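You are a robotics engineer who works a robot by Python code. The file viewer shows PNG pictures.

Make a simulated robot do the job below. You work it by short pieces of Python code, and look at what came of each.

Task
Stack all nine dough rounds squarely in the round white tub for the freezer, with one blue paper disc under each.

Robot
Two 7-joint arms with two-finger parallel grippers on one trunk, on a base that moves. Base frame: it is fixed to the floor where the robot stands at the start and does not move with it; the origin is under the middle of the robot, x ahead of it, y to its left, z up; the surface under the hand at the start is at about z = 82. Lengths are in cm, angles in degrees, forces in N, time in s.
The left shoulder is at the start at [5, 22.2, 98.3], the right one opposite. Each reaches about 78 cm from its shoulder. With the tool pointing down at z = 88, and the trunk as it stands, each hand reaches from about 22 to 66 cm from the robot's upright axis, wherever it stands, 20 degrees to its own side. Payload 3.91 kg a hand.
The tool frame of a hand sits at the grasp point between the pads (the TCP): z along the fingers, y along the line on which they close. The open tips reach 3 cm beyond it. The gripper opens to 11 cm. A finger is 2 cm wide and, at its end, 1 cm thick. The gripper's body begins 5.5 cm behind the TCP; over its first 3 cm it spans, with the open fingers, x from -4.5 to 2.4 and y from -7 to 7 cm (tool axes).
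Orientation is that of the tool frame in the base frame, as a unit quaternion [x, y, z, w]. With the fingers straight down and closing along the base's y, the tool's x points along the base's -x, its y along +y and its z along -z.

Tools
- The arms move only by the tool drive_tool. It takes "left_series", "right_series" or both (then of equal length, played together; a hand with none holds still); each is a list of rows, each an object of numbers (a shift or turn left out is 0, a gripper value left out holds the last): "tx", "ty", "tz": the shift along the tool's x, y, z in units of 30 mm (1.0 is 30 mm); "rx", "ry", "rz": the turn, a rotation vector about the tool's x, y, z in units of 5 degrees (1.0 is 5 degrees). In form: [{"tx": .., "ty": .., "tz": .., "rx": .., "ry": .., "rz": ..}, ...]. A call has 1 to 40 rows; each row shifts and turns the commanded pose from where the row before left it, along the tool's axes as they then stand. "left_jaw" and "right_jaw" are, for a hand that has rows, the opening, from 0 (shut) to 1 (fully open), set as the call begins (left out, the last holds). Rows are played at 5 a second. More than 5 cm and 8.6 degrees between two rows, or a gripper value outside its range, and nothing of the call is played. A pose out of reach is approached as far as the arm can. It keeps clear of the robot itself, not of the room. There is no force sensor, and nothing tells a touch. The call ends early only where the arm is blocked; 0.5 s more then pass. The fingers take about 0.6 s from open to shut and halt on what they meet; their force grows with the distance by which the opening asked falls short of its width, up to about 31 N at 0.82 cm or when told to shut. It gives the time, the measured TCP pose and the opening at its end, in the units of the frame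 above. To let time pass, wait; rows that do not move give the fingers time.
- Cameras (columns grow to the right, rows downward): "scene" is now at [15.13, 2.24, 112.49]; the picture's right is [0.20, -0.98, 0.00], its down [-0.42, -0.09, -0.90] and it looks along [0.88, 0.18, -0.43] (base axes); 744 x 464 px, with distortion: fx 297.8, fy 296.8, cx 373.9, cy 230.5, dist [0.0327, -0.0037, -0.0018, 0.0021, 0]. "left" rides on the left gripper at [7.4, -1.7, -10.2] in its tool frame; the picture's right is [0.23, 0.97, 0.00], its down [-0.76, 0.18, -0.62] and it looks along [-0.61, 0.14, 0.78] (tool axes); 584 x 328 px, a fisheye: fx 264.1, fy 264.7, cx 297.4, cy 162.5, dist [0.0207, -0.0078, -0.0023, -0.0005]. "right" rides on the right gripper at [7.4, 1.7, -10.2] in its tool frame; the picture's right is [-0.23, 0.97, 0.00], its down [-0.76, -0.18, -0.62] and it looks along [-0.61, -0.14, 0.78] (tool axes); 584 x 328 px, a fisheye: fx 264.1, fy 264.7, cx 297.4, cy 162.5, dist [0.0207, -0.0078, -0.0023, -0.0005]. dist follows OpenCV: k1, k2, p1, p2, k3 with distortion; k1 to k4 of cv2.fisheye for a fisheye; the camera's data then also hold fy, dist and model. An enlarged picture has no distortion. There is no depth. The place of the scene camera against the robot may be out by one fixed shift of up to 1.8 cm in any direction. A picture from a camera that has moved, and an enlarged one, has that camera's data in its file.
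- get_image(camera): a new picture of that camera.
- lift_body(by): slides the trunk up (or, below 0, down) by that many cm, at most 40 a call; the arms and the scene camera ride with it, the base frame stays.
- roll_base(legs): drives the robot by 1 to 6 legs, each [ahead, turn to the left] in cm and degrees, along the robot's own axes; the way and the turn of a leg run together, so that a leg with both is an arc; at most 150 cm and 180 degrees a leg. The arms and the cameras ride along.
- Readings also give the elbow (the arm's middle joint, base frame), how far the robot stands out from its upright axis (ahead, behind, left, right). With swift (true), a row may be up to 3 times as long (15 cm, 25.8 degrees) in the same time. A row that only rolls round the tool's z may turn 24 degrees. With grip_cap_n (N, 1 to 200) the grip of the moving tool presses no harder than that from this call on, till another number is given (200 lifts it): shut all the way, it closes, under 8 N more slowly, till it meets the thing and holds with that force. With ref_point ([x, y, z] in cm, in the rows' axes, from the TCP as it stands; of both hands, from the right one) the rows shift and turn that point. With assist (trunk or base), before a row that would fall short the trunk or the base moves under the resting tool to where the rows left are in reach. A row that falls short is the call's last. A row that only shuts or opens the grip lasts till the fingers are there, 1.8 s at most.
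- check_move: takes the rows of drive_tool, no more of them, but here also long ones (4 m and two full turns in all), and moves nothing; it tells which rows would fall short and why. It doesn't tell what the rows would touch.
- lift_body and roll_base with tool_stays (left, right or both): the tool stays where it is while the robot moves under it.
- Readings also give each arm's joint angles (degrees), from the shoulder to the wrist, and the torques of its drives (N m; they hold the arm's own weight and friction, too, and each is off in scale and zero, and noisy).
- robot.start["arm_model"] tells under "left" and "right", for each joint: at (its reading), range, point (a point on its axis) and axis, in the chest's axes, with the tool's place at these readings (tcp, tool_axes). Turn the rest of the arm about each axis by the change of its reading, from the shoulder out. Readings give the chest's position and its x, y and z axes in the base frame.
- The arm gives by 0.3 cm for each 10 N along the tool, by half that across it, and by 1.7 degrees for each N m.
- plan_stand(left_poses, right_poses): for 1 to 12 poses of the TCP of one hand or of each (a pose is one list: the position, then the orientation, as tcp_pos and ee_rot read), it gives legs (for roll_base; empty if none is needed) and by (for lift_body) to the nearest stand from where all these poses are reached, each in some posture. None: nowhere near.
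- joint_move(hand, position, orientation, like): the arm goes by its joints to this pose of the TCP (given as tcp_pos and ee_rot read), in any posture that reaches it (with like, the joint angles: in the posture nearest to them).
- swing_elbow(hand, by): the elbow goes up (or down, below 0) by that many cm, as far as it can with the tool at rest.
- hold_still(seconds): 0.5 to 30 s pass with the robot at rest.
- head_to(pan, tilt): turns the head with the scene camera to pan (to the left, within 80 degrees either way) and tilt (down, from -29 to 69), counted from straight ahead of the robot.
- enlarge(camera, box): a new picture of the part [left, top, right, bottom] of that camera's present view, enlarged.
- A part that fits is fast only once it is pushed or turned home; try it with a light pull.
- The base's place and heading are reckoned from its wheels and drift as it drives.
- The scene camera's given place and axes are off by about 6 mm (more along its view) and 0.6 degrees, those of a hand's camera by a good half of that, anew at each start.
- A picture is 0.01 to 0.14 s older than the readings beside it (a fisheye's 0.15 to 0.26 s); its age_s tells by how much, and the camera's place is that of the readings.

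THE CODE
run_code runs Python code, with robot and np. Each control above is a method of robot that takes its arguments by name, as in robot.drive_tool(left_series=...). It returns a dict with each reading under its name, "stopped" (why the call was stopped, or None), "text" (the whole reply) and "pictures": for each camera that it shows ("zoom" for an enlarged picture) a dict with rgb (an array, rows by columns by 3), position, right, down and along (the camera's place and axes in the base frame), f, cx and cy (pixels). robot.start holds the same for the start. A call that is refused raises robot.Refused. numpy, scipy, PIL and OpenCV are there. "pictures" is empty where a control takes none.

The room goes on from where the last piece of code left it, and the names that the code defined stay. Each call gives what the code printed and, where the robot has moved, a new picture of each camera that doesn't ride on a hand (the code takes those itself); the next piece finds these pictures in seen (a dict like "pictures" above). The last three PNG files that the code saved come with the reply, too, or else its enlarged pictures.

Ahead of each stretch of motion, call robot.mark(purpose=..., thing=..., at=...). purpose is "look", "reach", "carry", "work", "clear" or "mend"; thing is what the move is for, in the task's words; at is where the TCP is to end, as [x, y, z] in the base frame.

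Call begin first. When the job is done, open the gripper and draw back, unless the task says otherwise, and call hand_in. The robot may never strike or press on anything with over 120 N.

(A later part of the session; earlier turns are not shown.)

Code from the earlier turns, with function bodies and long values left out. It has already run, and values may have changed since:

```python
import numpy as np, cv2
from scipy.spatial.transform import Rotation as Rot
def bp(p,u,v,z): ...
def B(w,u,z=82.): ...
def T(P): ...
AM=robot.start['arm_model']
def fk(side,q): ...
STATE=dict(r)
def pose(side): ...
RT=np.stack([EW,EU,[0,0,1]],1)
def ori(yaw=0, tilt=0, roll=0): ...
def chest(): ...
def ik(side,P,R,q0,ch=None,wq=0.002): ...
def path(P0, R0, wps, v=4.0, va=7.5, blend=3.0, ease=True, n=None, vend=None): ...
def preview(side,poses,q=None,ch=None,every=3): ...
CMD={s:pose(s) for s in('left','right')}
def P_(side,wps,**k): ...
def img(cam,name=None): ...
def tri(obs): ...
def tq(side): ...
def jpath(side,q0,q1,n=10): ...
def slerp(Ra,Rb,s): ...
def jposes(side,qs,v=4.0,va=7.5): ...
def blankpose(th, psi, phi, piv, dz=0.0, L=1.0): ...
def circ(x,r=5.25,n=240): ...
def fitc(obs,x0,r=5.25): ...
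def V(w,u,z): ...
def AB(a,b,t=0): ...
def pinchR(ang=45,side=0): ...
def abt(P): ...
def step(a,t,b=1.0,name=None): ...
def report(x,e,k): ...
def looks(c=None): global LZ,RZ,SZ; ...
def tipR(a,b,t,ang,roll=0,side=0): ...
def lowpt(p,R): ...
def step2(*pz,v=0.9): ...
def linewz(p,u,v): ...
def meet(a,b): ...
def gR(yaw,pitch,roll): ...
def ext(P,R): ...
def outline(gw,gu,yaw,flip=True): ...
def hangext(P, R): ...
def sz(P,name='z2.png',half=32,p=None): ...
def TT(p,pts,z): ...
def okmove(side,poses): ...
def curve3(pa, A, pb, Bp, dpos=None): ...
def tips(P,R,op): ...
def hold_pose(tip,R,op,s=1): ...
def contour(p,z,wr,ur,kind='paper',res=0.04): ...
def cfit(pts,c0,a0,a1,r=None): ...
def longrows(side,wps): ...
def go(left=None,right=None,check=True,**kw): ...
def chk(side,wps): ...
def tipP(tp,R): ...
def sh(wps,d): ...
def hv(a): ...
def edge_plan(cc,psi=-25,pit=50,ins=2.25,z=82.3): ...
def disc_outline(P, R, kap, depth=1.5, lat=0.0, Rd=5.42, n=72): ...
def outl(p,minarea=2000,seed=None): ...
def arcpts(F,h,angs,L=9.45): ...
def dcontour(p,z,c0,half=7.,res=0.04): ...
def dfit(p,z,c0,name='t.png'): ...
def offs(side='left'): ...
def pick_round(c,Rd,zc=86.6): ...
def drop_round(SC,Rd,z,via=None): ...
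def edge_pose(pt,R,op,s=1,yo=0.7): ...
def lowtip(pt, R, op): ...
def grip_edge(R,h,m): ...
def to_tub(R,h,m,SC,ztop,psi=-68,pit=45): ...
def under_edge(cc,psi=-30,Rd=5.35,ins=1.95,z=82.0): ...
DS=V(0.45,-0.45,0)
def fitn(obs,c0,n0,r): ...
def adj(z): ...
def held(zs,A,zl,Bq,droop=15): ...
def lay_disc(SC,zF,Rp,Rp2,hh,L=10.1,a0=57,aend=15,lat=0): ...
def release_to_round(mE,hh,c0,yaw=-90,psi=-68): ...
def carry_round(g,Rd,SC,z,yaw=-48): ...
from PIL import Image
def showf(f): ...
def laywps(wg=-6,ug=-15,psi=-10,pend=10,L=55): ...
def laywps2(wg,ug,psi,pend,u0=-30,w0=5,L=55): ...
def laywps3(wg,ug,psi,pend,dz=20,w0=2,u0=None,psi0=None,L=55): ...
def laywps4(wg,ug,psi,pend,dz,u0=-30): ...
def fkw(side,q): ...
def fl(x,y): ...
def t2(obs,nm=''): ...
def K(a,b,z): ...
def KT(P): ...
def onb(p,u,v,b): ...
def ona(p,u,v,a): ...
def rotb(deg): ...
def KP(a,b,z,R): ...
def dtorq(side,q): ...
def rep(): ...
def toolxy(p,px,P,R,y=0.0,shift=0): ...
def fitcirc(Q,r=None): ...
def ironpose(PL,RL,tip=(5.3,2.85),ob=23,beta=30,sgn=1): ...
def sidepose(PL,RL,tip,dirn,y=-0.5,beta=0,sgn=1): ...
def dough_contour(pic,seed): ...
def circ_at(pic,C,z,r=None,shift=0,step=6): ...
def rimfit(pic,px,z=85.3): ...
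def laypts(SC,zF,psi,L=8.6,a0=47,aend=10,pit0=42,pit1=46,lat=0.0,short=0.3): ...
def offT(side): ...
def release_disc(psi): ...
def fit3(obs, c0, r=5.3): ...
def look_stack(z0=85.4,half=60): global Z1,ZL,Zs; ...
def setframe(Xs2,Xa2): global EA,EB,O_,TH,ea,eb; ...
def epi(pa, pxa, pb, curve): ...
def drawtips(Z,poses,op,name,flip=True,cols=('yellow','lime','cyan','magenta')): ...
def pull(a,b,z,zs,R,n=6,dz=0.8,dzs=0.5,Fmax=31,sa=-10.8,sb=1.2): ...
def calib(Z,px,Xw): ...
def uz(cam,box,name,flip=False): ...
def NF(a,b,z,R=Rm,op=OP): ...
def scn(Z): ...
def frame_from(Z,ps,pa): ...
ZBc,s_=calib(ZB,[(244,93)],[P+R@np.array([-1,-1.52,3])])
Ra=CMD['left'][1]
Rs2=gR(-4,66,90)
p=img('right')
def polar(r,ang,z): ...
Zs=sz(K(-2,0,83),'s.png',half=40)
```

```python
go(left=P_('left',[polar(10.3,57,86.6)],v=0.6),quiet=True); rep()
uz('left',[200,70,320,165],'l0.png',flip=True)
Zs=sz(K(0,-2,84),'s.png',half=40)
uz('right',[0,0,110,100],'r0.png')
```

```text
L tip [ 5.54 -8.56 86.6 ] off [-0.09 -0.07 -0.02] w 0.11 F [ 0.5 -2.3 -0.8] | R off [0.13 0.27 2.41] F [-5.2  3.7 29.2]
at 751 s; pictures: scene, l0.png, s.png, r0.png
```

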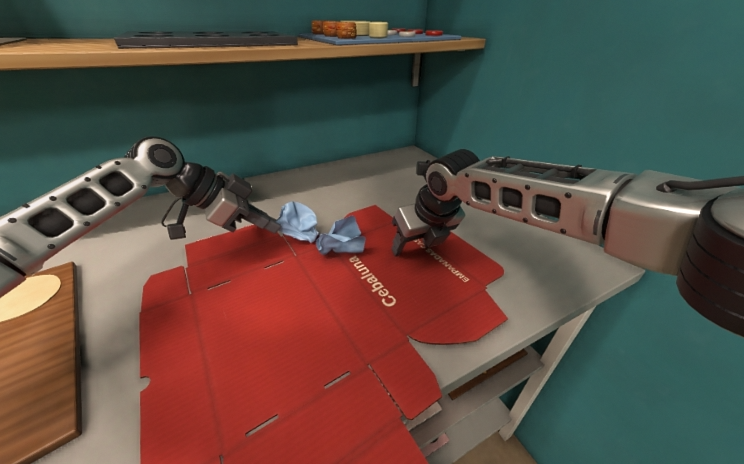

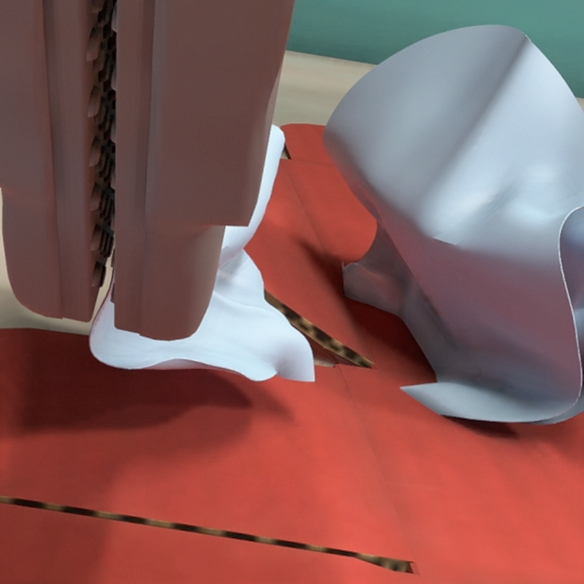

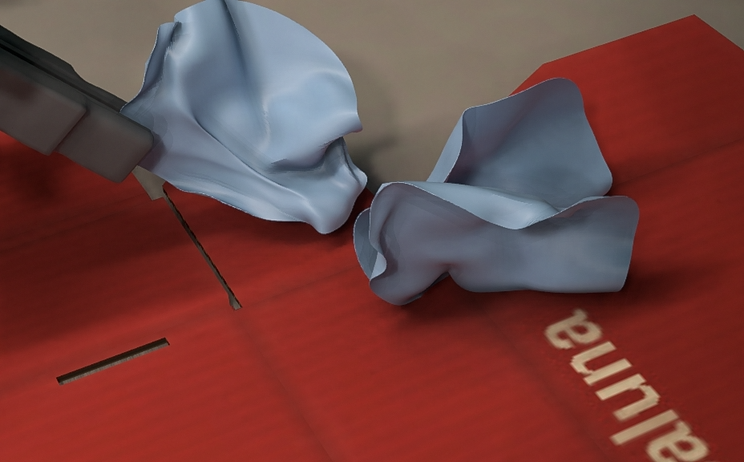

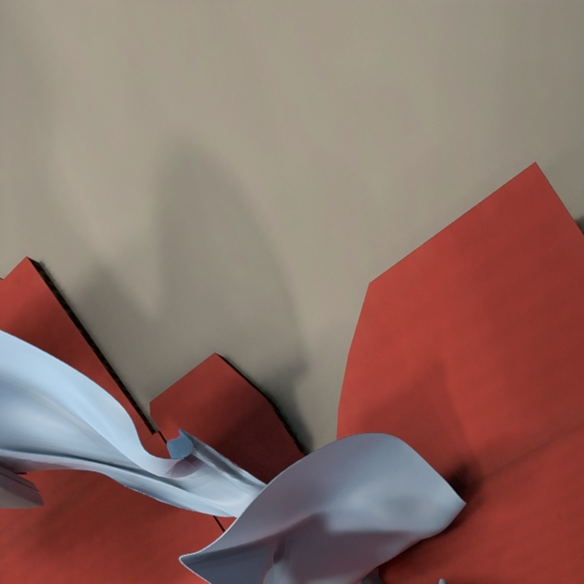

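```python
Z8=uz('left',[205,85,275,145],'l0.png',flip=False)
Image.fromarray(np.ascontiguousarray(np.clip(255*(Z8['rgb']/255.)**0.65,0,255).astype(np.uint8)[::-1,::-1])).resize((1168,1168),Image.BICUBIC).save('l0.png')
Zr8=uz('right',[30,55,130,175],'r0.png')
print(Z8['rgb'].shape)
```

```text
(584, 584, 3)
at 751 s; pictures: l0.png, r0.png
```

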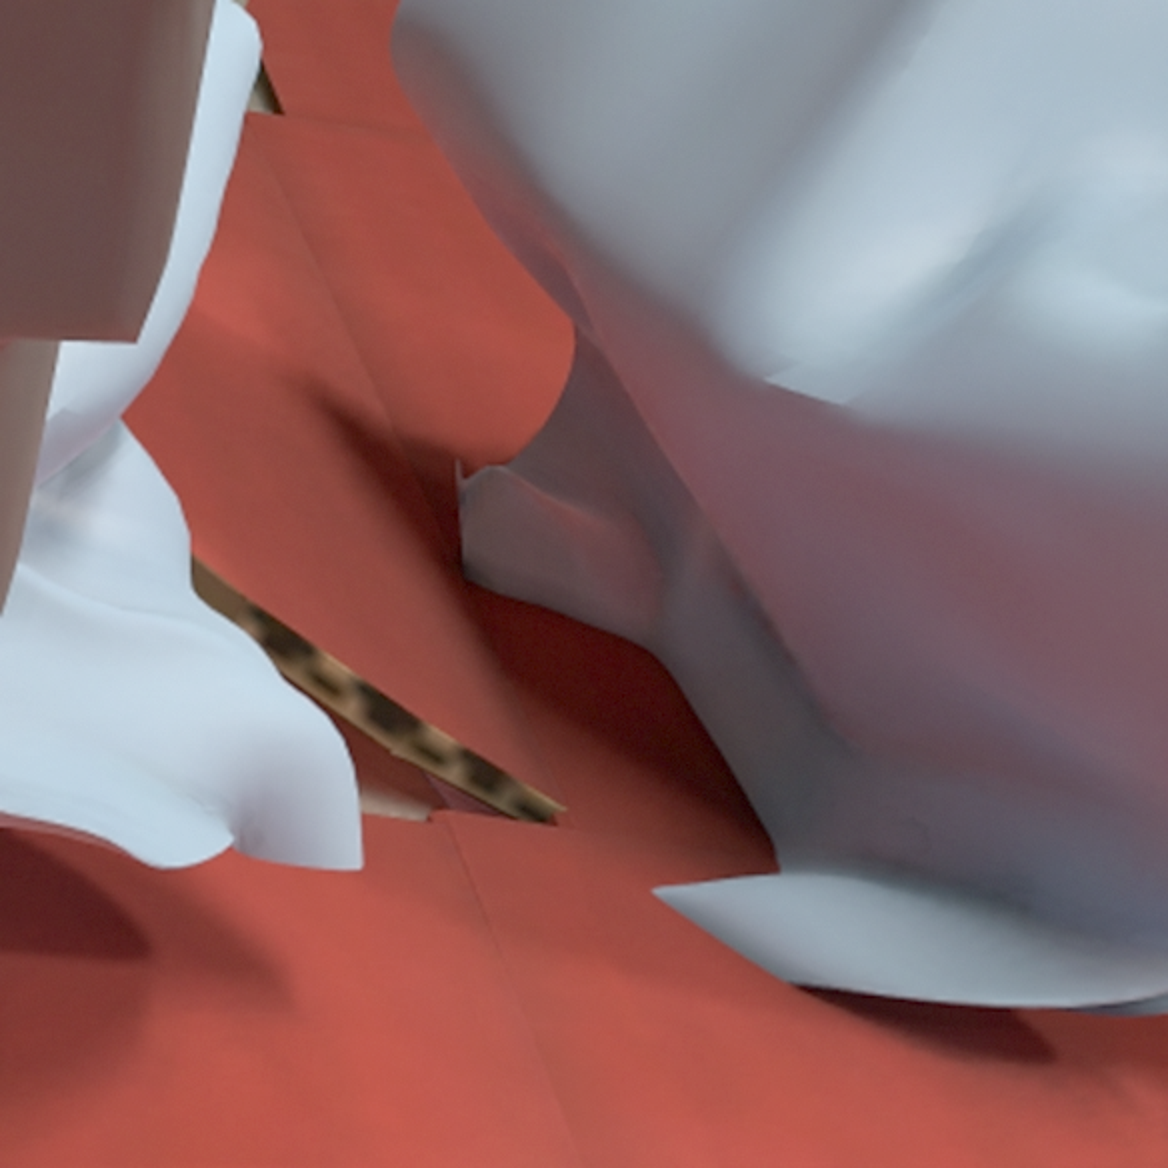

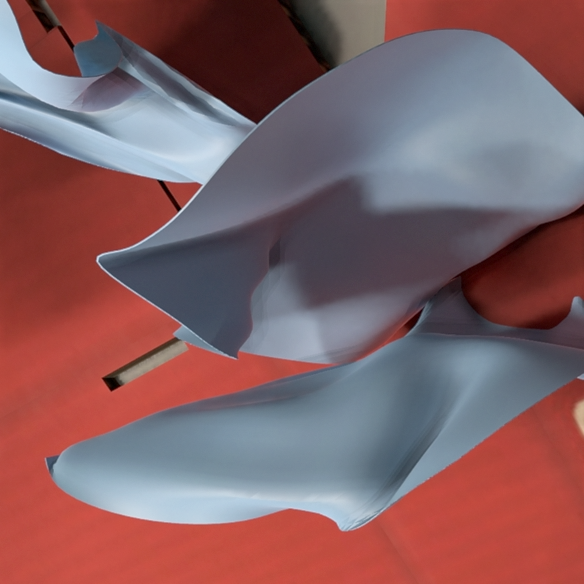

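```python
def f8(x,y,z=82.75): return KT(bp(Z8,583.5-x/2,583.5-y/2,z)).round(2)
for nm,xy in dict(apex=(565,820),leftcrease=(440,812),oblique=(195,558),r8_right=(465,577),r8_mid=(655,655),r8_left=(778,865),crease_far=(250,140),lidcorner=(283,113),crease_near=(490,930),crease_n2=(560,1100),sidecrease=(400,440),sc2=(530,740)).items(): print(nm,f8(*xy))
print('tab',f8(450,795,82.15))
```

```text
apex [ 0.39 -1.15 82.75]
leftcrease [ 1.12 -1.36 82.75]
oblique [ 2.34  2.23 82.75]
r8_right [ 0.53  2.77 82.75]
r8_mid [-0.59  1.88 82.75]
r8_left [-0.78 -1.27 82.75]
crease_far [ 1.28 14.47 82.75]
lidcorner [ 0.88 15.87 82.75]
crease_near [ 1.01 -2.86 82.75]
crease_n2 [ 0.89 -4.7  82.75]
sidecrease [ 0.69  5.61 82.75]
sc2 [ 0.44 -0.   82.75]
tab [ 0.76  0.46 82.15]
at 751 s; pictures: none, as the robot has not moved
```

```python
RL=ori(-120,45); PL=B(19.5,-22,97)
Pw,Rw,out0=ironpose(PL,RL,tip=(-11,7),ob=15,beta=0)
print(T(Pw),RT.T@Rw, RT.T@RL)
cur=KT(CMD['right'][0]+3*Rs2[:,2])
wr=[KP(cur[0],cur[1],86,Rs2),(B(20,-38,98),slerp(Rs2,Rw,0.4)),(Pw,Rw)]
pr=P_('right',wr,v=3.5,blend=2)
preview('right',pr,every=2); print(len(pr)); print(chk('right',pr))
pl=P_('left',[(CMD['left'][0]+V(-1,0,6),Ra),(B(25,-17,97),slerp(Ra,RL,0.6)),(PL,RL)],v=2.5,blend=2); print(len(pl),chk('left',pl))
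```

```text
[ 11.84 -35.27 101.33] [[ 0.25  0.87  0.43]
 [ 0.43 -0.5   0.75]
 [ 0.87  0.   -0.5 ]] [[ 0.35  0.87 -0.35]
 [ 0.61 -0.5  -0.61]
 [-0.71  0.   -0.71]]
0 [ 24.4 -37.1  84.1] [  88.   -2. -106.   45.   95.  -54. -168.] 0.0 elbow [-12. -38. 107.]
2 [ 23.8 -37.2  90. ] [  94.    3. -103.   53.   97.  -57. -170.] 0.0 elbow [-13. -40. 110.]
3 [ 22.7 -37.5  92.3] [  91.   10.  -92.   62.   90.  -59. -172.] 0.84 elbow [-16. -42. 109.]
4 [ 21.6 -37.7  94.7] [  92.   17.  -90.   72.   90.  -57. -172.] 2.66 elbow [-18. -44. 110.]
5 [ 20.4 -37.9  97. ] [  93.   22.  -89.   80.   90.  -55. -172.] 4.75 elbow [-20. -46. 110.]
6 [ 19.2 -37.7  98.3] [  93.   26.  -89.   88.   90.  -52. -172.] 6.77 elbow [-22. -47. 111.]
7 [ 17.8 -37.3  98.9] [  95.   30.  -91.   95.   90.  -46. -172.] 8.73 elbow [-24. -48. 111.]
8 [ 16.4 -36.8  99.5] [  98.   33.  -96.  101.   90.  -38. -172.] 10.74 elbow [-26. -48. 112.]
9 [ 15.  -36.3 100.1] [ 107.   34. -109.  107.   90.  -23. -172.] 12.71 elbow [-27. -48. 116.]
10 [ 13.6 -35.9 100.6] [ 123.   16. -147.   74.   25.   55.  -99.] 0.0 elbow [-21. -42. 123.]
12 [ 11.8 -35.3 101.3] [ 121.   19. -144.   74.   23.   61. -105.] 0.0 elbow [-22. -43. 122.]
13
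right hand would fall short: row 4, 5, 6, 7, 8, 9, 10, 11, 12, 13 (row 4: joint 7 at its end (1 is at the shoulder); short by 0.8 cm and 2.0 degrees; another posture of the arm reaches the last pose; with assist the robot looks for a place from which the rows are in reach)
13 every row is in reach
at 751 s; pictures: scene
```

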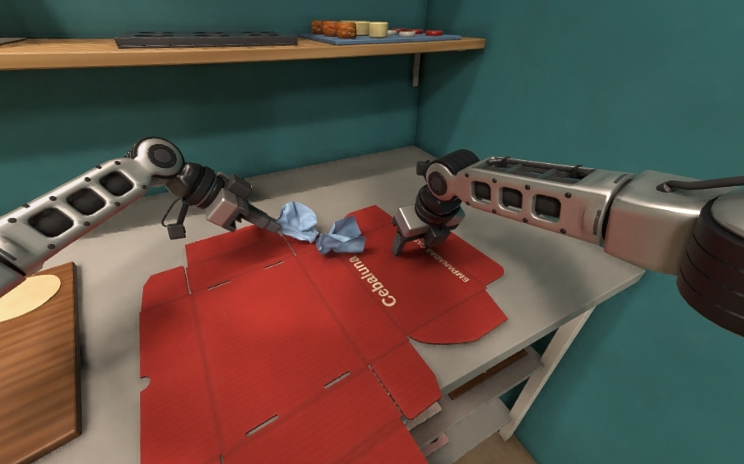

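```python
def jpath(side,q0,q1,n=14):
    c,C=chest(); out=[]
    for s in np.linspace(0,1,n+1)[1:]:
        p,R,_=fk(side,np.array(q0)*(1-s)+np.array(q1)*s); out.append((c+C@p,C@R))
    return out
up=KP(cur[0]-1.5,cur[1],88,Rs2)
qa,e,_=ik('right',*up,STATE['right_joint angles']); print(qa.round(0),e)
for qb0 in ([121,19,-144,74,23,61,-105],[100,20,-110,74,0,50,-80]):
    qb,e,el=ik('right',Pw,Rw,qb0); print(qb.round(0),e,el)
    jp=jpath('right',qa,qb,8)
    for P,R in jp: print(T(P).round(1),(RT.T@R[:,2]).round(2))
    pr=P_('right',[up]+jp[:-1]+[(Pw,Rw)],v=3.5,blend=1.5); print(len(pr),chk('right',pr))
```

```text
[  96.    4. -104.   56.   96.  -59. -164.] 0.00024899618636292056
[ 121.   19. -144.   74.   23.   61. -105.] 1.8306973760412426e-06 [-22.24 -43.39 122.13]
[ 26.2 -40.7  93.9] [ 0.62 -0.15 -0.77]
[ 28.4 -42.5  97.8] [ 0.8  -0.17 -0.58]
[ 29.3 -42.5 101.4] [ 0.91 -0.09 -0.41]
[ 28.9 -41.1 104. ] [ 0.95  0.07 -0.29]
[ 26.9 -38.9 105.1] [ 0.93  0.27 -0.25]
[ 23.3 -36.9 104.6] [ 0.83  0.47 -0.29]
[ 18.3 -35.5 103.1] [ 0.66  0.64 -0.39]
[ 11.8 -35.3 101.3] [ 0.43  0.75 -0.5 ]
20 every row is in reach
[ 107.   30. -115.   74.   -9.   59.  -85.] 0.0001314063268024081 [-24.74 -47.27 115.82]
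[ 26.4 -41.5  94.4] [ 0.65 -0.16 -0.75]
[ 28.6 -43.8  98.9] [ 0.83 -0.18 -0.53]
[ 29.4 -43.9 103.4] [ 0.94 -0.1  -0.32]
[ 28.7 -42.2 106.6] [ 0.98  0.08 -0.17]
[ 26.5 -39.5 107.9] [ 0.95  0.3  -0.11]
[ 22.9 -36.9 107.2] [ 0.84  0.52 -0.17]
[ 17.9 -35.3 104.7] [ 0.66  0.68 -0.31]
[ 11.8 -35.3 101.3] [ 0.43  0.75 -0.5 ]
21 every row is in reach
at 751 s; pictures: scene
```

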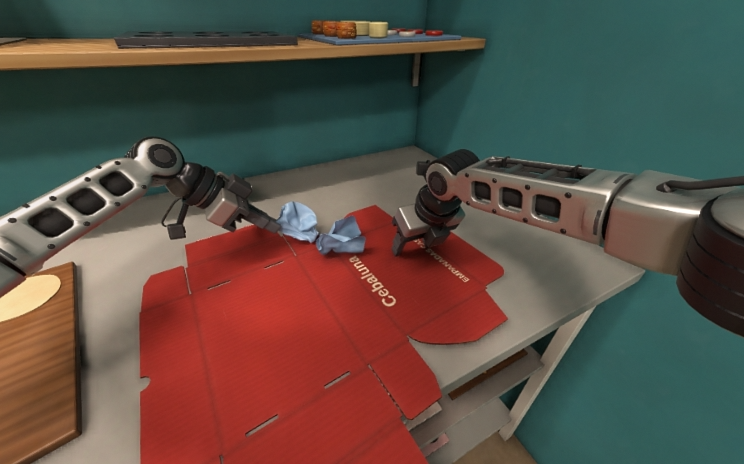

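```python
Pw,Rw,out0=ironpose(PL,RL,tip=(-13.5,7),ob=15,beta=0)
qb,e,el=ik('right',Pw,Rw,[121,19,-144,74,23,61,-105]); jp=jpath('right',qa,qb,8)
pr=P_('right',[up]+jp[:-1]+[(Pw,Rw)],v=3.5,blend=1.5)
pl=path(*CMD['left'],[(CMD['left'][0]+V(0,1,6),Ra),(B(27,-15,97),slerp(Ra,RL,0.6)),(PL,RL)],v=2.5,blend=2,n=len(pr))
robot.mark(purpose='mend',thing='blue paper disc',at=PL.tolist())
go(left=pl,right=pr,rj=3.5,quiet=True); print(STATE['left_width'],STATE['right_joint angles'])
Zs=sz(PL+6*RL[:,2]-2*RL[:,0],'s.png',half=70)
p=img('left'); Image.fromarray(p['rgb'][::-1,::-1]).resize((1168,656)).save('l.png')
p=img('right'); Image.fromarray(p['rgb']).resize((1168,656)).save('r.png')
```

```text
0.11 [119.5, 25.2, -134.6, 73.6, 11.2, 62.7, -96.5]
at 756 s; pictures: scene, s.png, l.png, r.png
```

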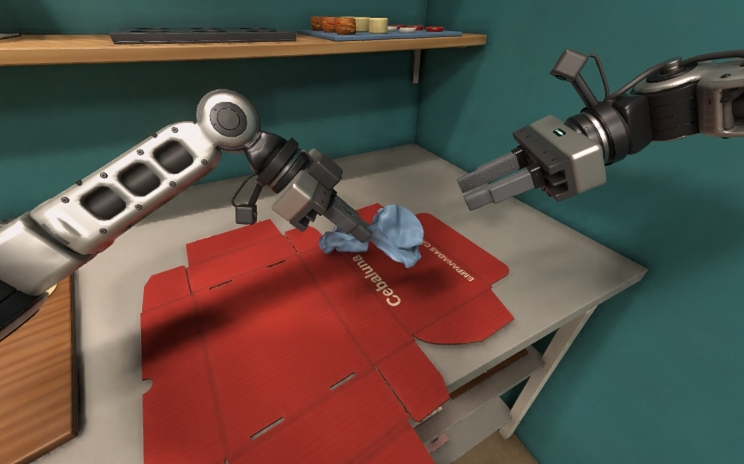

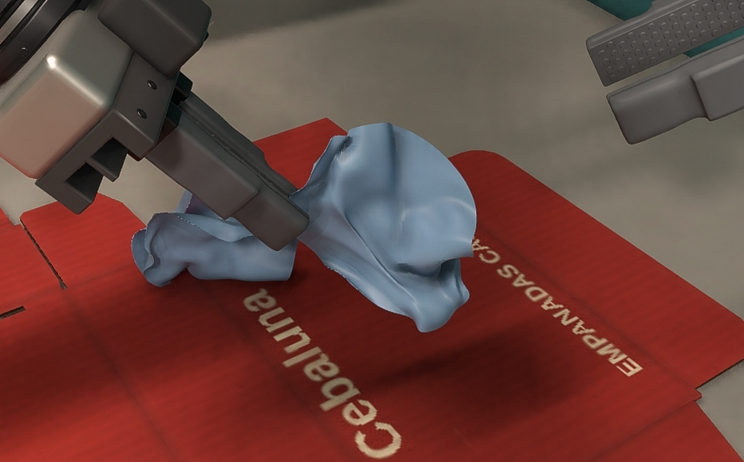

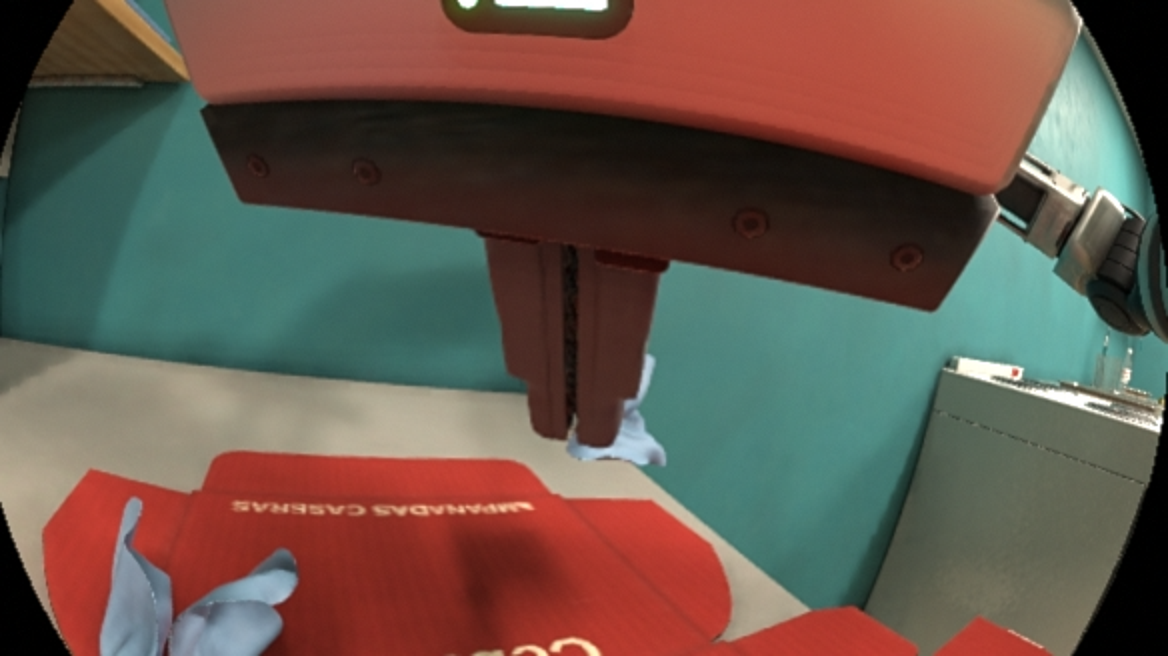

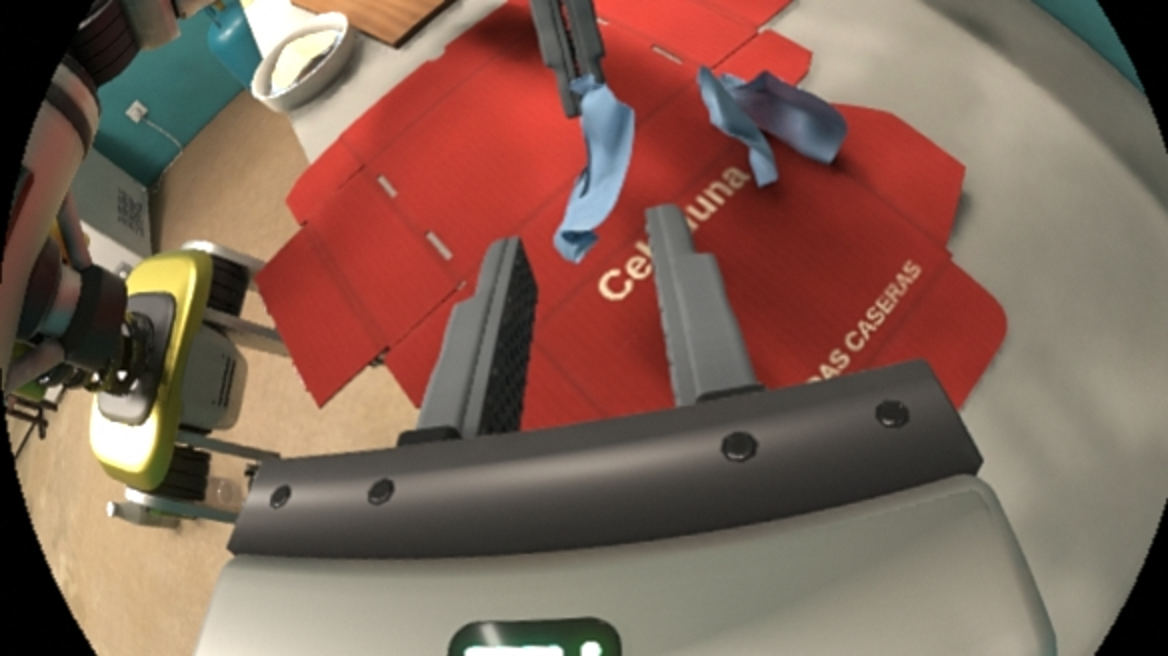

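```python
Zs=sz(PL+6.5*RL[:,2]-2.6*RL[:,0],'s.png',half=36)
Image.fromarray(np.clip(255*(Zs['rgb']/255.)**0.8,0,255).astype(np.uint8)).resize((1488,924),Image.BICUBIC).save('s.png')
Zr=uz('right',[250,25,350,140],'r.png'); Image.open('r.png').resize((876,876),Image.BICUBIC).save('r.png')
Zl=uz('left',[240,85,315,160],'l.png',flip=True)
print(Zs['rgb'].shape)
```

```text
(462, 744, 3)
at 756 s; pictures: s.png, r.png, l.png
```

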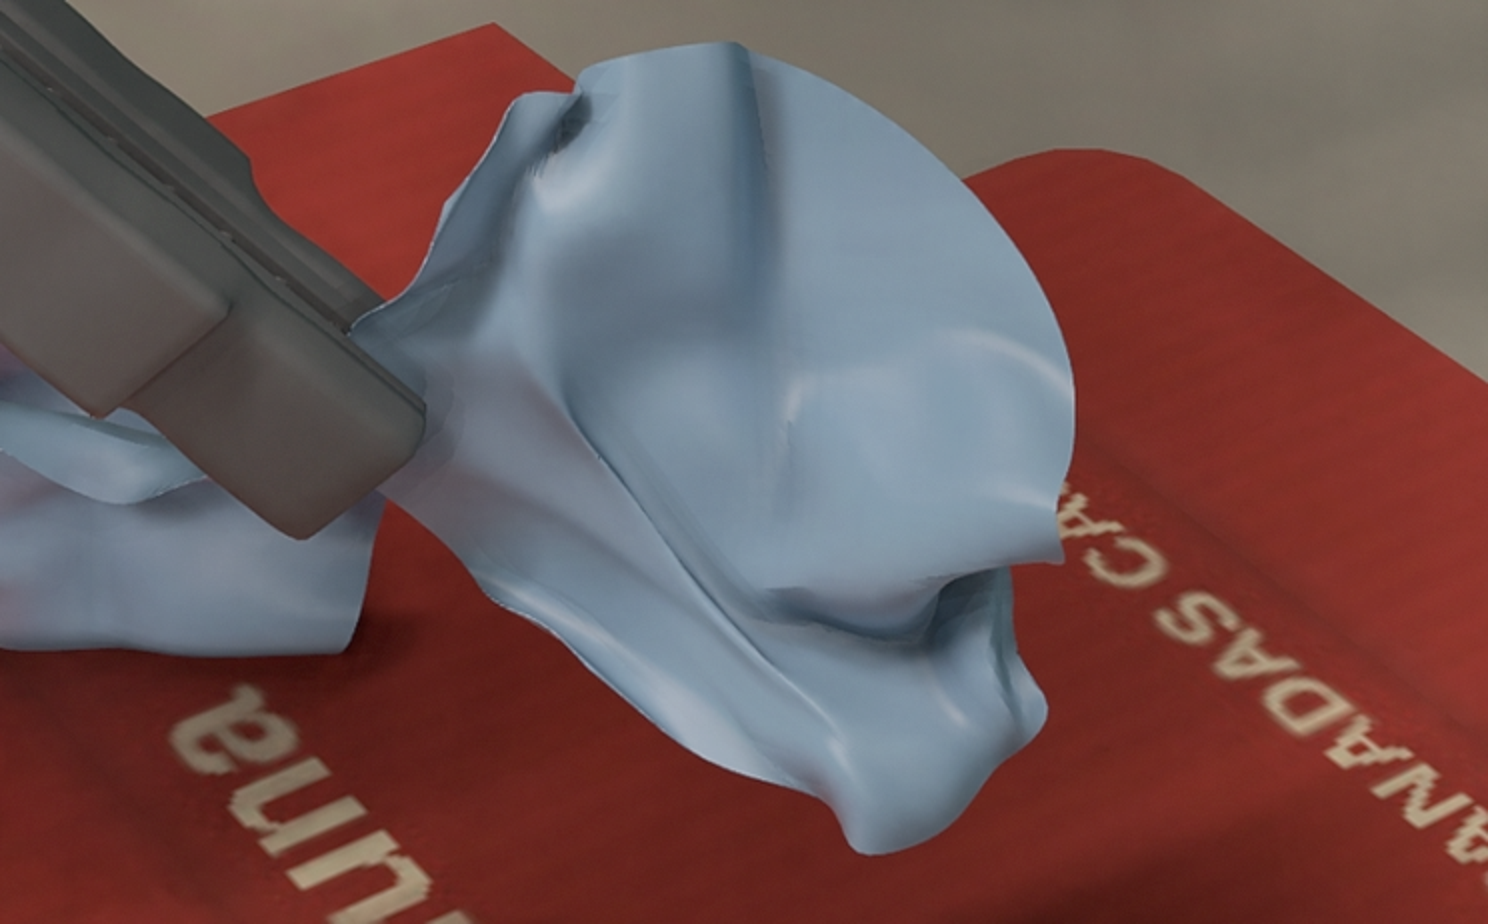

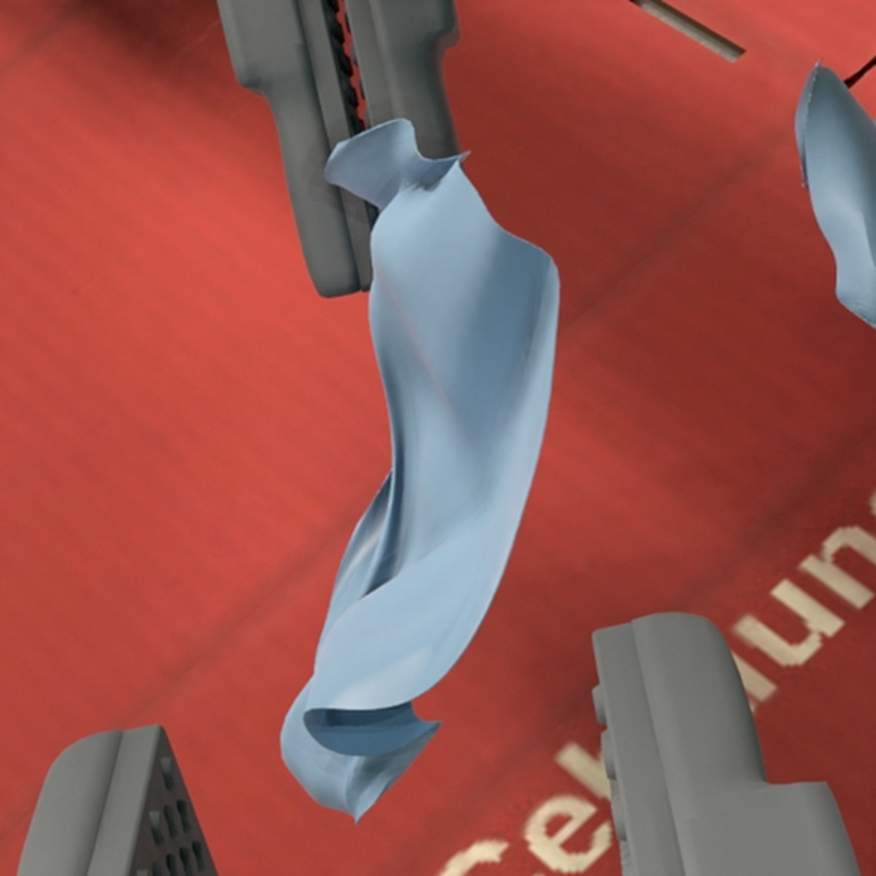

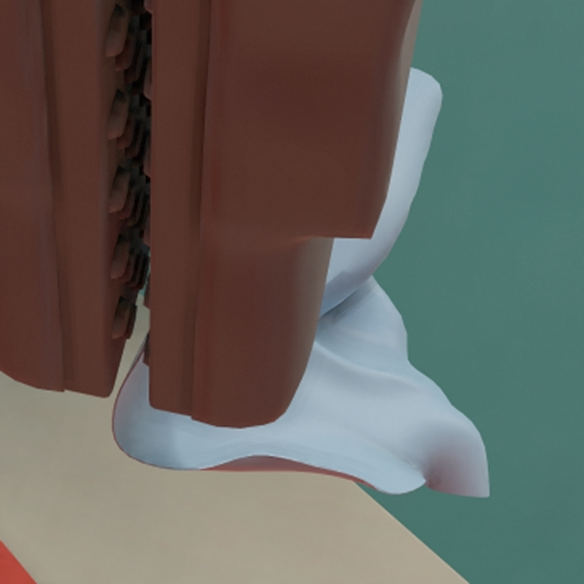

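```python
PLm,RLm=pose('left')
print('s_',s_, 'DS',DS)
def tl(Z,px,y=0.0,sc=2): return toolxy(Z,[(u/sc,v/sc) for u,v in px],PLm,RLm,y).round(2)
print('finger tip corners (y=-1):',tl(Zs,[(305,540),(425,430)],-1.1), tl(Zs,[(305,540),(425,430)],1.1))
print(RLm.T@(np.array(Zs['position'])-PLm))
pts=dict(r1=(740,45),r2=(870,100),r3=(970,185),r4=(1050,300),r5=(1075,400),r6=(1060,520),pl=(1062,562),c1=(1045,710),c2=(870,852),b1=(800,785),b2=(490,595),g1=(385,495),g2=(352,328),t1=(520,97),t2=(590,72),k1=(570,400),k2=(760,590),k3=(770,300))
for k,v in pts.items(): print(k,tl(Zs,[v]))
for nm,a,b in [('r1',(740,45),(555,262)),('pl',(1062,562),(305,712)),('t2',(580,85),(468,155)),('t1',(520,97),(405,120)),('c1',(1045,710),(357,820))]:
    X,e=tri([(Zs,a[0]/2,a[1]/2),(Zr,b[0]/1.5,b[1]/1.5)]); print(nm,(RLm.T@(X-PLm)).round(2),e)
X,e=tri([(Zs,305/2,540/2),(Zr,320/1.5,293/1.5)]); print((RLm.T@(X-PLm)).round(2),e)
```

```text
s_ [ 0.04 -0.08  0.11] DS [ 0.54 -0.34  0.  ]
finger tip corners (y=-1): [[ 1.14 -1.1   3.14]
 [-0.96 -1.1   2.99]] [[2.5  1.1  4.26]
 [0.28 1.1  4.09]]
[-19.82 -34.81 -13.97]
r1 [[-6.39  0.    2.26]]
r2 [[-6.93 -0.    3.73]]
r3 [[-6.99 -0.    5.3 ]]
r4 [[-6.64 -0.    7.07]]
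r5 [[-5.96 -0.    8.32]]
r6 [[-4.73 -0.    9.54]]
pl [[-4.35  0.   10.04]]
c1 [[-2.74  0.   11.66]]
c2 [[ 0.32  0.   11.96]]
b1 [[ 0.2   0.   10.54]]
b2 [[ 0.84 -0.    5.79]]
g1 [[0.67 0.   3.88]]
g2 [[-0.77 -0.    1.96]]
t1 [[-4.26  0.    1.1 ]]
t2 [[-5.02 -0.    1.39]]
k1 [[-1.83  0.    4.38]]
k2 [[-1.52 -0.    7.92]]
k3 [[-4.4  -0.    4.92]]
r1 [-5.66  1.88  3.18] [[1.2, 1.3], [0.5, -2.4]]
pl [-5.44 -2.48  8.03] [[-9.3, -7.5], [-3.5, 12.6]]
t2 [-4.37  1.07  1.87] [[-0.9, -1.4], [-0.5, 2.2]]
t1 [-4.07  0.41  1.28] [[0.1, -0.1], [-0.0, 0.0]]
c1 [-3.87 -2.32  9.87] [[-2.4, -1.9], [-0.9, 3.0]]
[ 0.81 -1.63  2.9 ] [[1.0, 0.9], [0.2, -1.4]]
at 756 s; pictures: none, as the robot has not moved
```

```python
cur_r=np.array([(555,262),(558,330),(548,410),(530,490),(505,570),(475,635),(440,682),(400,703),(350,708),(305,712)])/1.5
for k in ['r1','r2','r3','r4','r5','r6','pl']:
    X,e=epi(Zs,np.array(pts[k])/2,Zr,cur_r); print(k,(RLm.T@(X-PLm)).round(2),e)
print(AM['left']['range'],AM['right']['range'])
Pg,Rg,out0=ironpose(PL,RL,tip=(-4.4,6.3),ob=15,beta=0)
drawtips(Zs,[(Pg,Rg)],0.2,'a.png',flip=False); drawtips(Zr,[(Pg,Rg)],3.0,'b.png',flip=False)
```

```text
r1 [-5.66  1.88  3.18] 5.4
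r2 [-6.35  1.55  4.52] 0.9
r3 [-6.64  0.94  5.82] 0.8
r4 [-6.61  0.06  7.11] 0.2
r5 [-6.33 -0.94  7.72] 0.4
r6 [-5.74 -2.35  7.83] 13.9
pl [-5.44 -2.48  8.03] 32.9
[[-66.0, 170.0], [-23.0, 147.0], [-147.0, 147.0], [2.0, 144.0], [-164.0, 164.0], [-115.0, 115.0], [-172.0, 172.0]] [[-66.0, 170.0], [-23.0, 147.0], [-147.0, 147.0], [2.0, 144.0], [-164.0, 164.0], [-115.0, 115.0], [-172.0, 172.0]]
at 756 s; pictures: a.png, b.png
```

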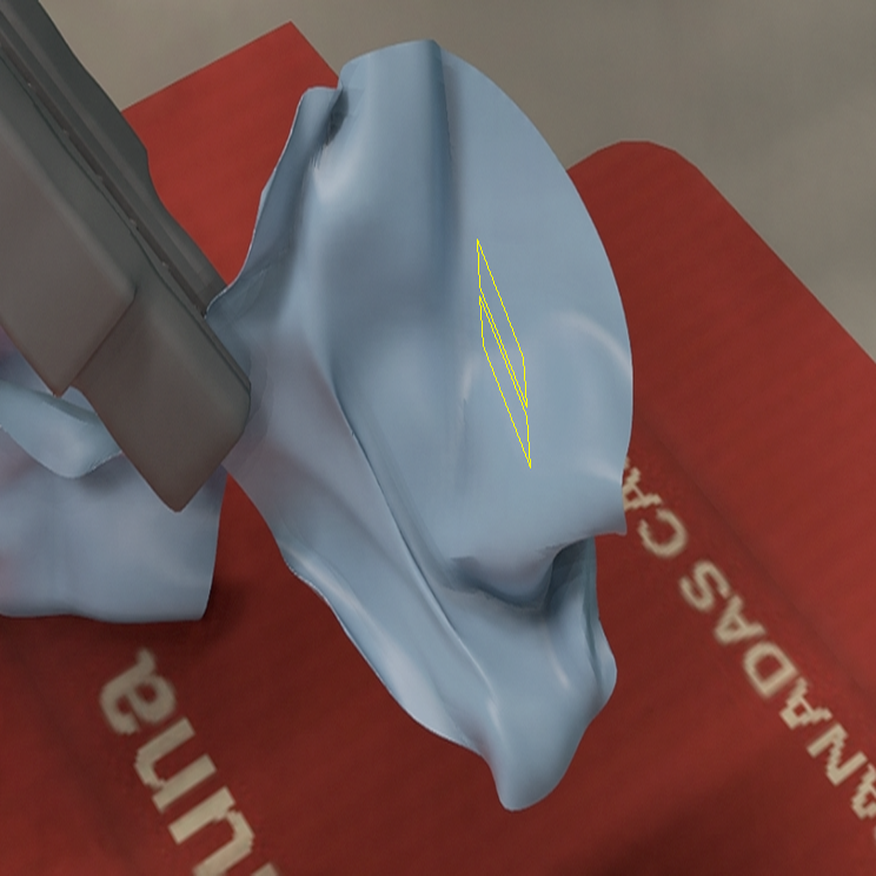

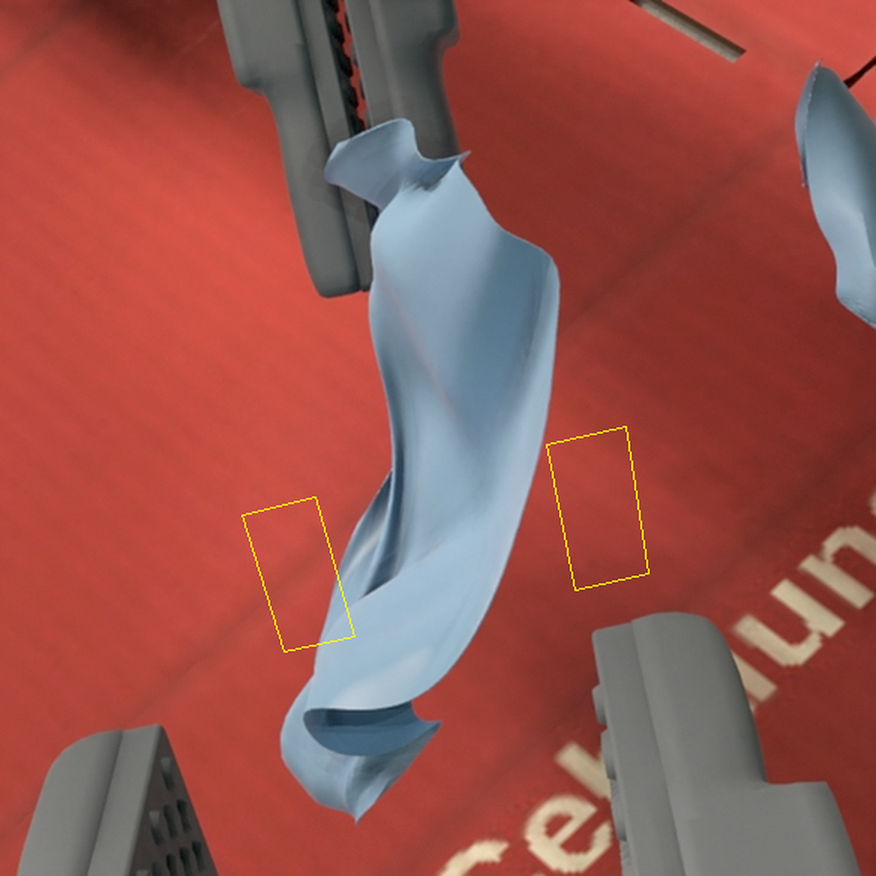

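```python
Pg,Rg,out0=ironpose(PL,RL,tip=(-4.6,5.8),ob=15,beta=0); Pg=Pg+0.2*RL[:,1]
robot.mark(purpose='mend',thing='blue paper disc',at=Pg.tolist())
go(right=P_('right',[(Pg-3.5*Rg[:,2],Rg),(Pg,Rg)],v=2,blend=1),rj=4.2,quiet=True)
Zs=sz(PL+6.5*RL[:,2]-2.6*RL[:,0],'s.png',half=42)
Zr=uz('right',[225,45,375,190],'r.png')
```

```text
at 758 s; pictures: scene, s.png, r.png
```

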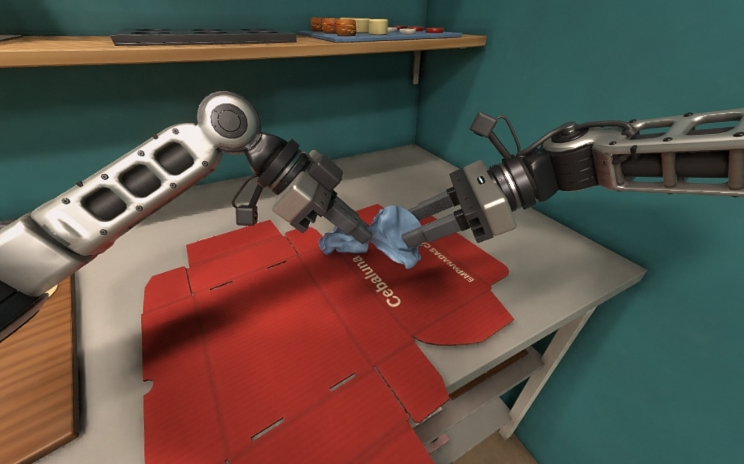

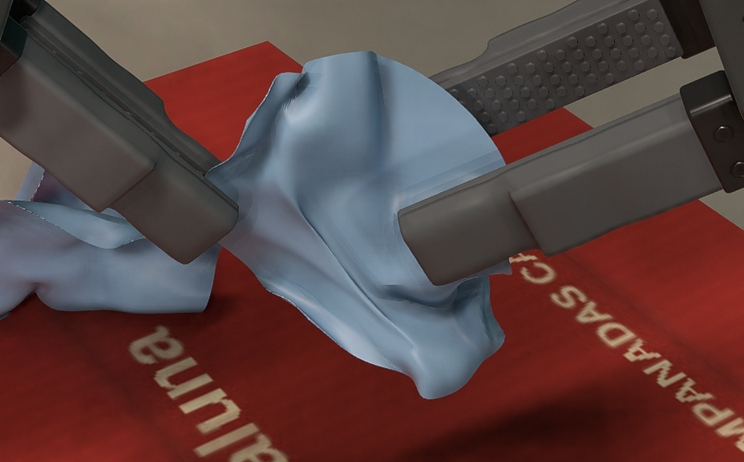

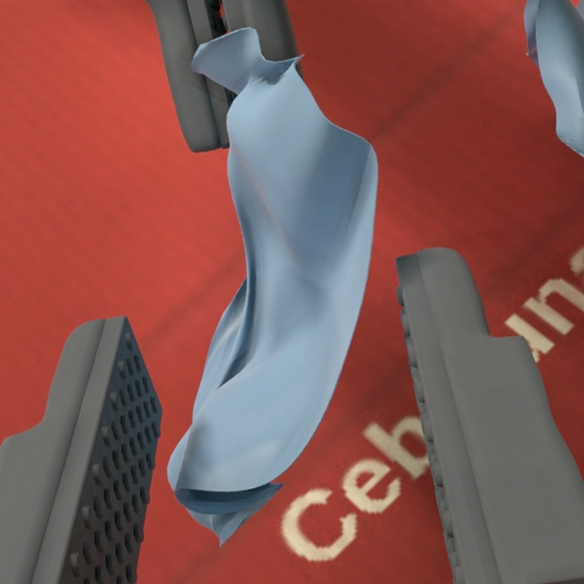

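```python
go(right=[CMD['right']],rj=0,cap=200,quiet=True); print(STATE['right_width'],STATE['left_width'])
T0l=tq('left').copy(); T0r=tq('right').copy()
dvec=RL@np.array([-0.82,0,0.57])
go(right=P_('right',[(Pg+1.2*dvec,Rg)],v=0.5),quiet=True); rep()
Zs=sz(PL+6.5*RL[:,2]-2.6*RL[:,0],'s.png',half=42)
Zr=uz('right',[225,45,375,190],'r.png')
```

```text
0.17 0.11
L tip [-15.62   0.68  94.74] off [-0.01 -0.11 -0.15] w 0.11 F [-1.5 -1.5  0.2] | R off [ 0.18  0.22 -0.09] F [1.3 2.6 1.1]
at 760 s; pictures: scene, s.png, r.png
```

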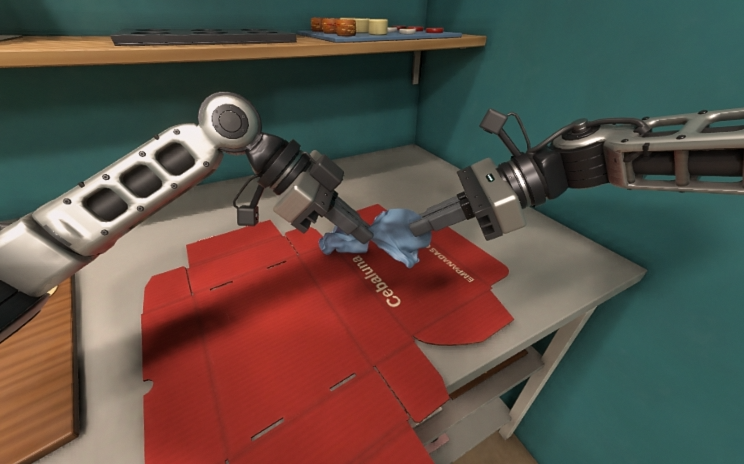

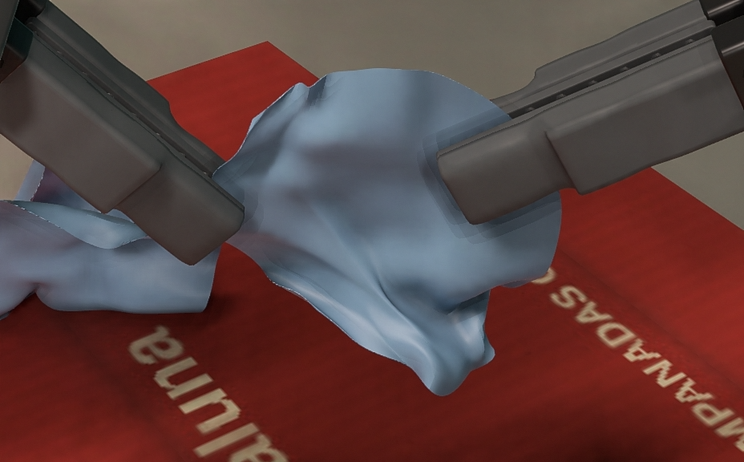

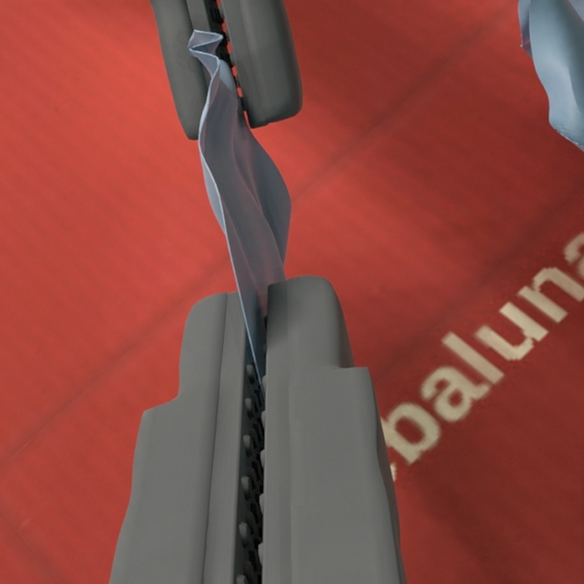

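```python
go(right=P_('right',[(Pg+1.9*dvec,Rg)],v=0.4),quiet=True); rep()
Zs=sz(PL+6.5*RL[:,2]-2.6*RL[:,0],'s0.png',half=42)
go(left=P_('left',[(PL-0.8*RL[:,0]-0.5*RL[:,2],RL)],v=0.3),lj=4.2,quiet=True); rep()
Zs=sz(PL+6.5*RL[:,2]-2.6*RL[:,0],'s.png',half=42)
Zl=uz('left',[215,40,385,190],'l.png',flip=True)
Zr=uz('right',[225,45,375,190],'r.png')
```

```text
L tip [-15.85   0.81  94.7 ] off [-0.23 -0.25 -0.2 ] w 0.11 F [-3.  -4.2  1. ] | R off [ 0.27  0.39 -0.06] F [2.4 4.4 0.3]
L tip [-15.71   0.85  95.72] off [ 0.02 -0.12 -0.08] w 4.14 F [-0.4  2.5 -0.4] | R off [0.11 0.2  0.01] F [-0.8 -0.6  0.5]
at 763 s; pictures: scene, s.png, l.png, r.png
```

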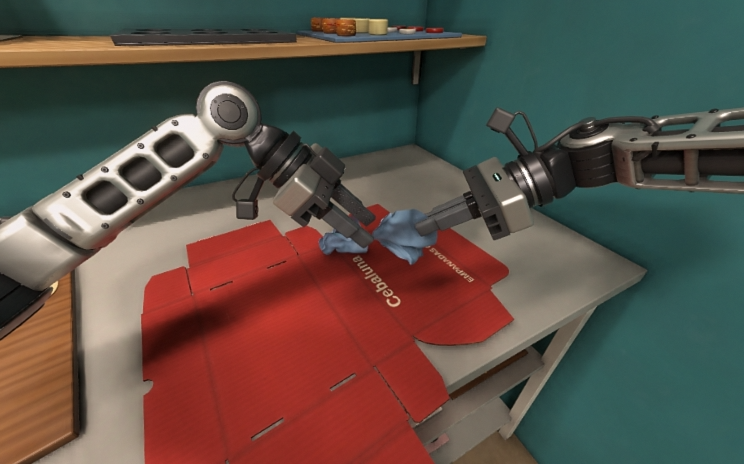

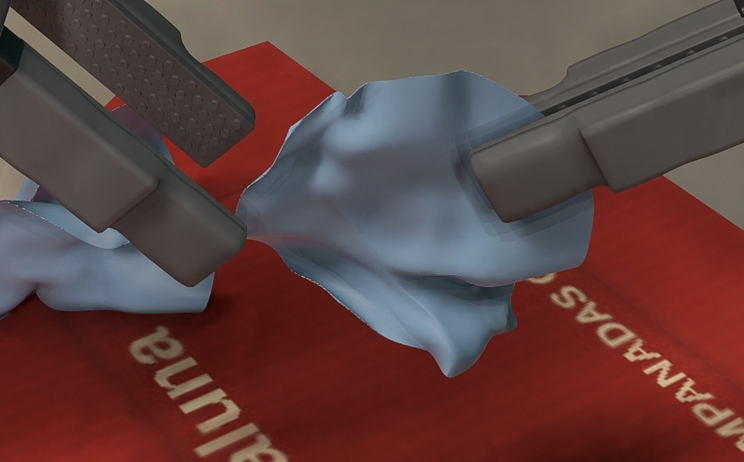

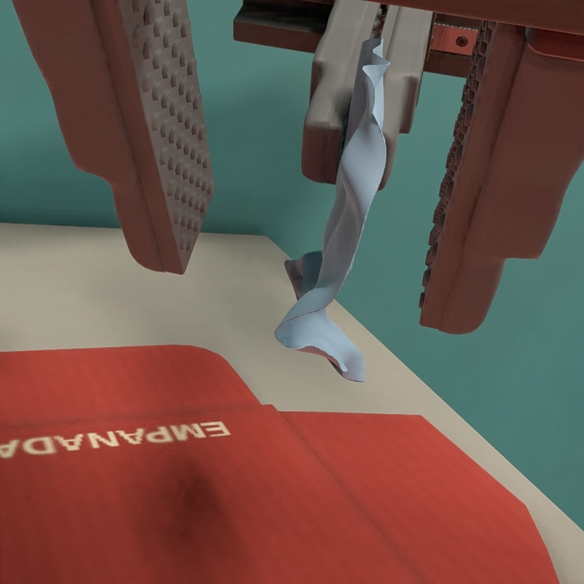

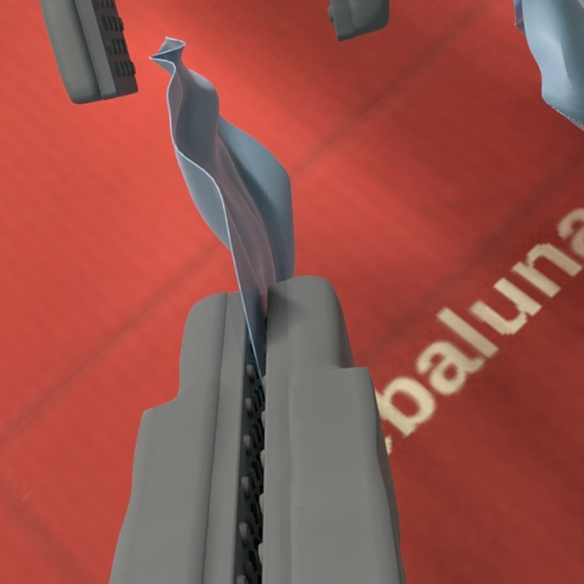

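```python
def tl0(Z,px,y=0.0): return toolxy(Z,px,PL,RL,y).round(2)[:,[0,2]]
print(tl0(Zs,[(465,70),(345,95),(290,130),(242,200),(250,238),(300,275),(400,345),(450,376),(515,325),(514,286),(580,268),(594,215),(540,110)],0.2))
print('Rtip',RL.T@(pose('right')[0]+3*pose('right')[1][:,2]-PL))
for nm,a,b in [('c2',(450,376),(365,381)),('c1',(516,326),(285,261)),('t',(340,93),(389,62)),('b1',(428,352),(345,377))]:
    X,e=tri([(Zs,*a),(Zl,583-b[0],583-b[1])]); print(nm,(RL.T@(X-PL)).round(2),e)
```

```text
[[-7.59  4.29]
 [-4.93  2.76]
 [-3.18  2.57]
 [-0.7   3.29]
 [ 0.05  4.34]
 [-0.04  6.2 ]
 [-0.33  9.97]
 [-0.59 11.83]
 [-3.16 11.62]
 [-4.04 10.51]
 [-5.73 11.25]
 [-7.12 10.08]
 [-8.19  6.51]]
Rtip [-6.    0.19  6.71]
c2 [-1.68 -1.6  10.43] [[1.2, -3.3], [-1.7, -3.5]]
c1 [-4.03  0.62 10.95] [[6.5, -40.5], [-18.4, -35.5]]
t [-5.34 -0.91  2.11] [[0.1, 0.4], [0.2, 0.3]]
b1 [-1.46 -1.06  9.79] [[0.6, -1.3], [-0.7, -1.6]]
at 763 s; pictures: none, as the robot has not moved
```

```python
def LP(x,z,y=0.2,rot=0,beta=0):
    # left fingertip at (x,y,z) of the smoothing frame; rot: in-plane turn (fingers toward -x), beta: roll
    R=RL@Rot.from_euler('y',-rot,degrees=True).as_matrix()@Rot.from_euler('z',beta,degrees=True).as_matrix()
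    return (PL+RL@np.array([x,y,z])-3*R[:,2],R)
print(RL.T@LP(0,0,0,20)[1][:,2])
go(left=P_('left',[LP(-4.1,3.5,0.1),LP(-4.2,8.3,0.2)],v=1.8,blend=1.0),quiet=True)
Zs=sz(PL+6.5*RL[:,2]-2.6*RL[:,0],'s0.png',half=42)
Zl=uz('left',[215,60,385,210],'l0.png',flip=True)
```

```text
[-0.34 -0.    0.94]
at 764 s; pictures: scene, s0.png, l0.png
```

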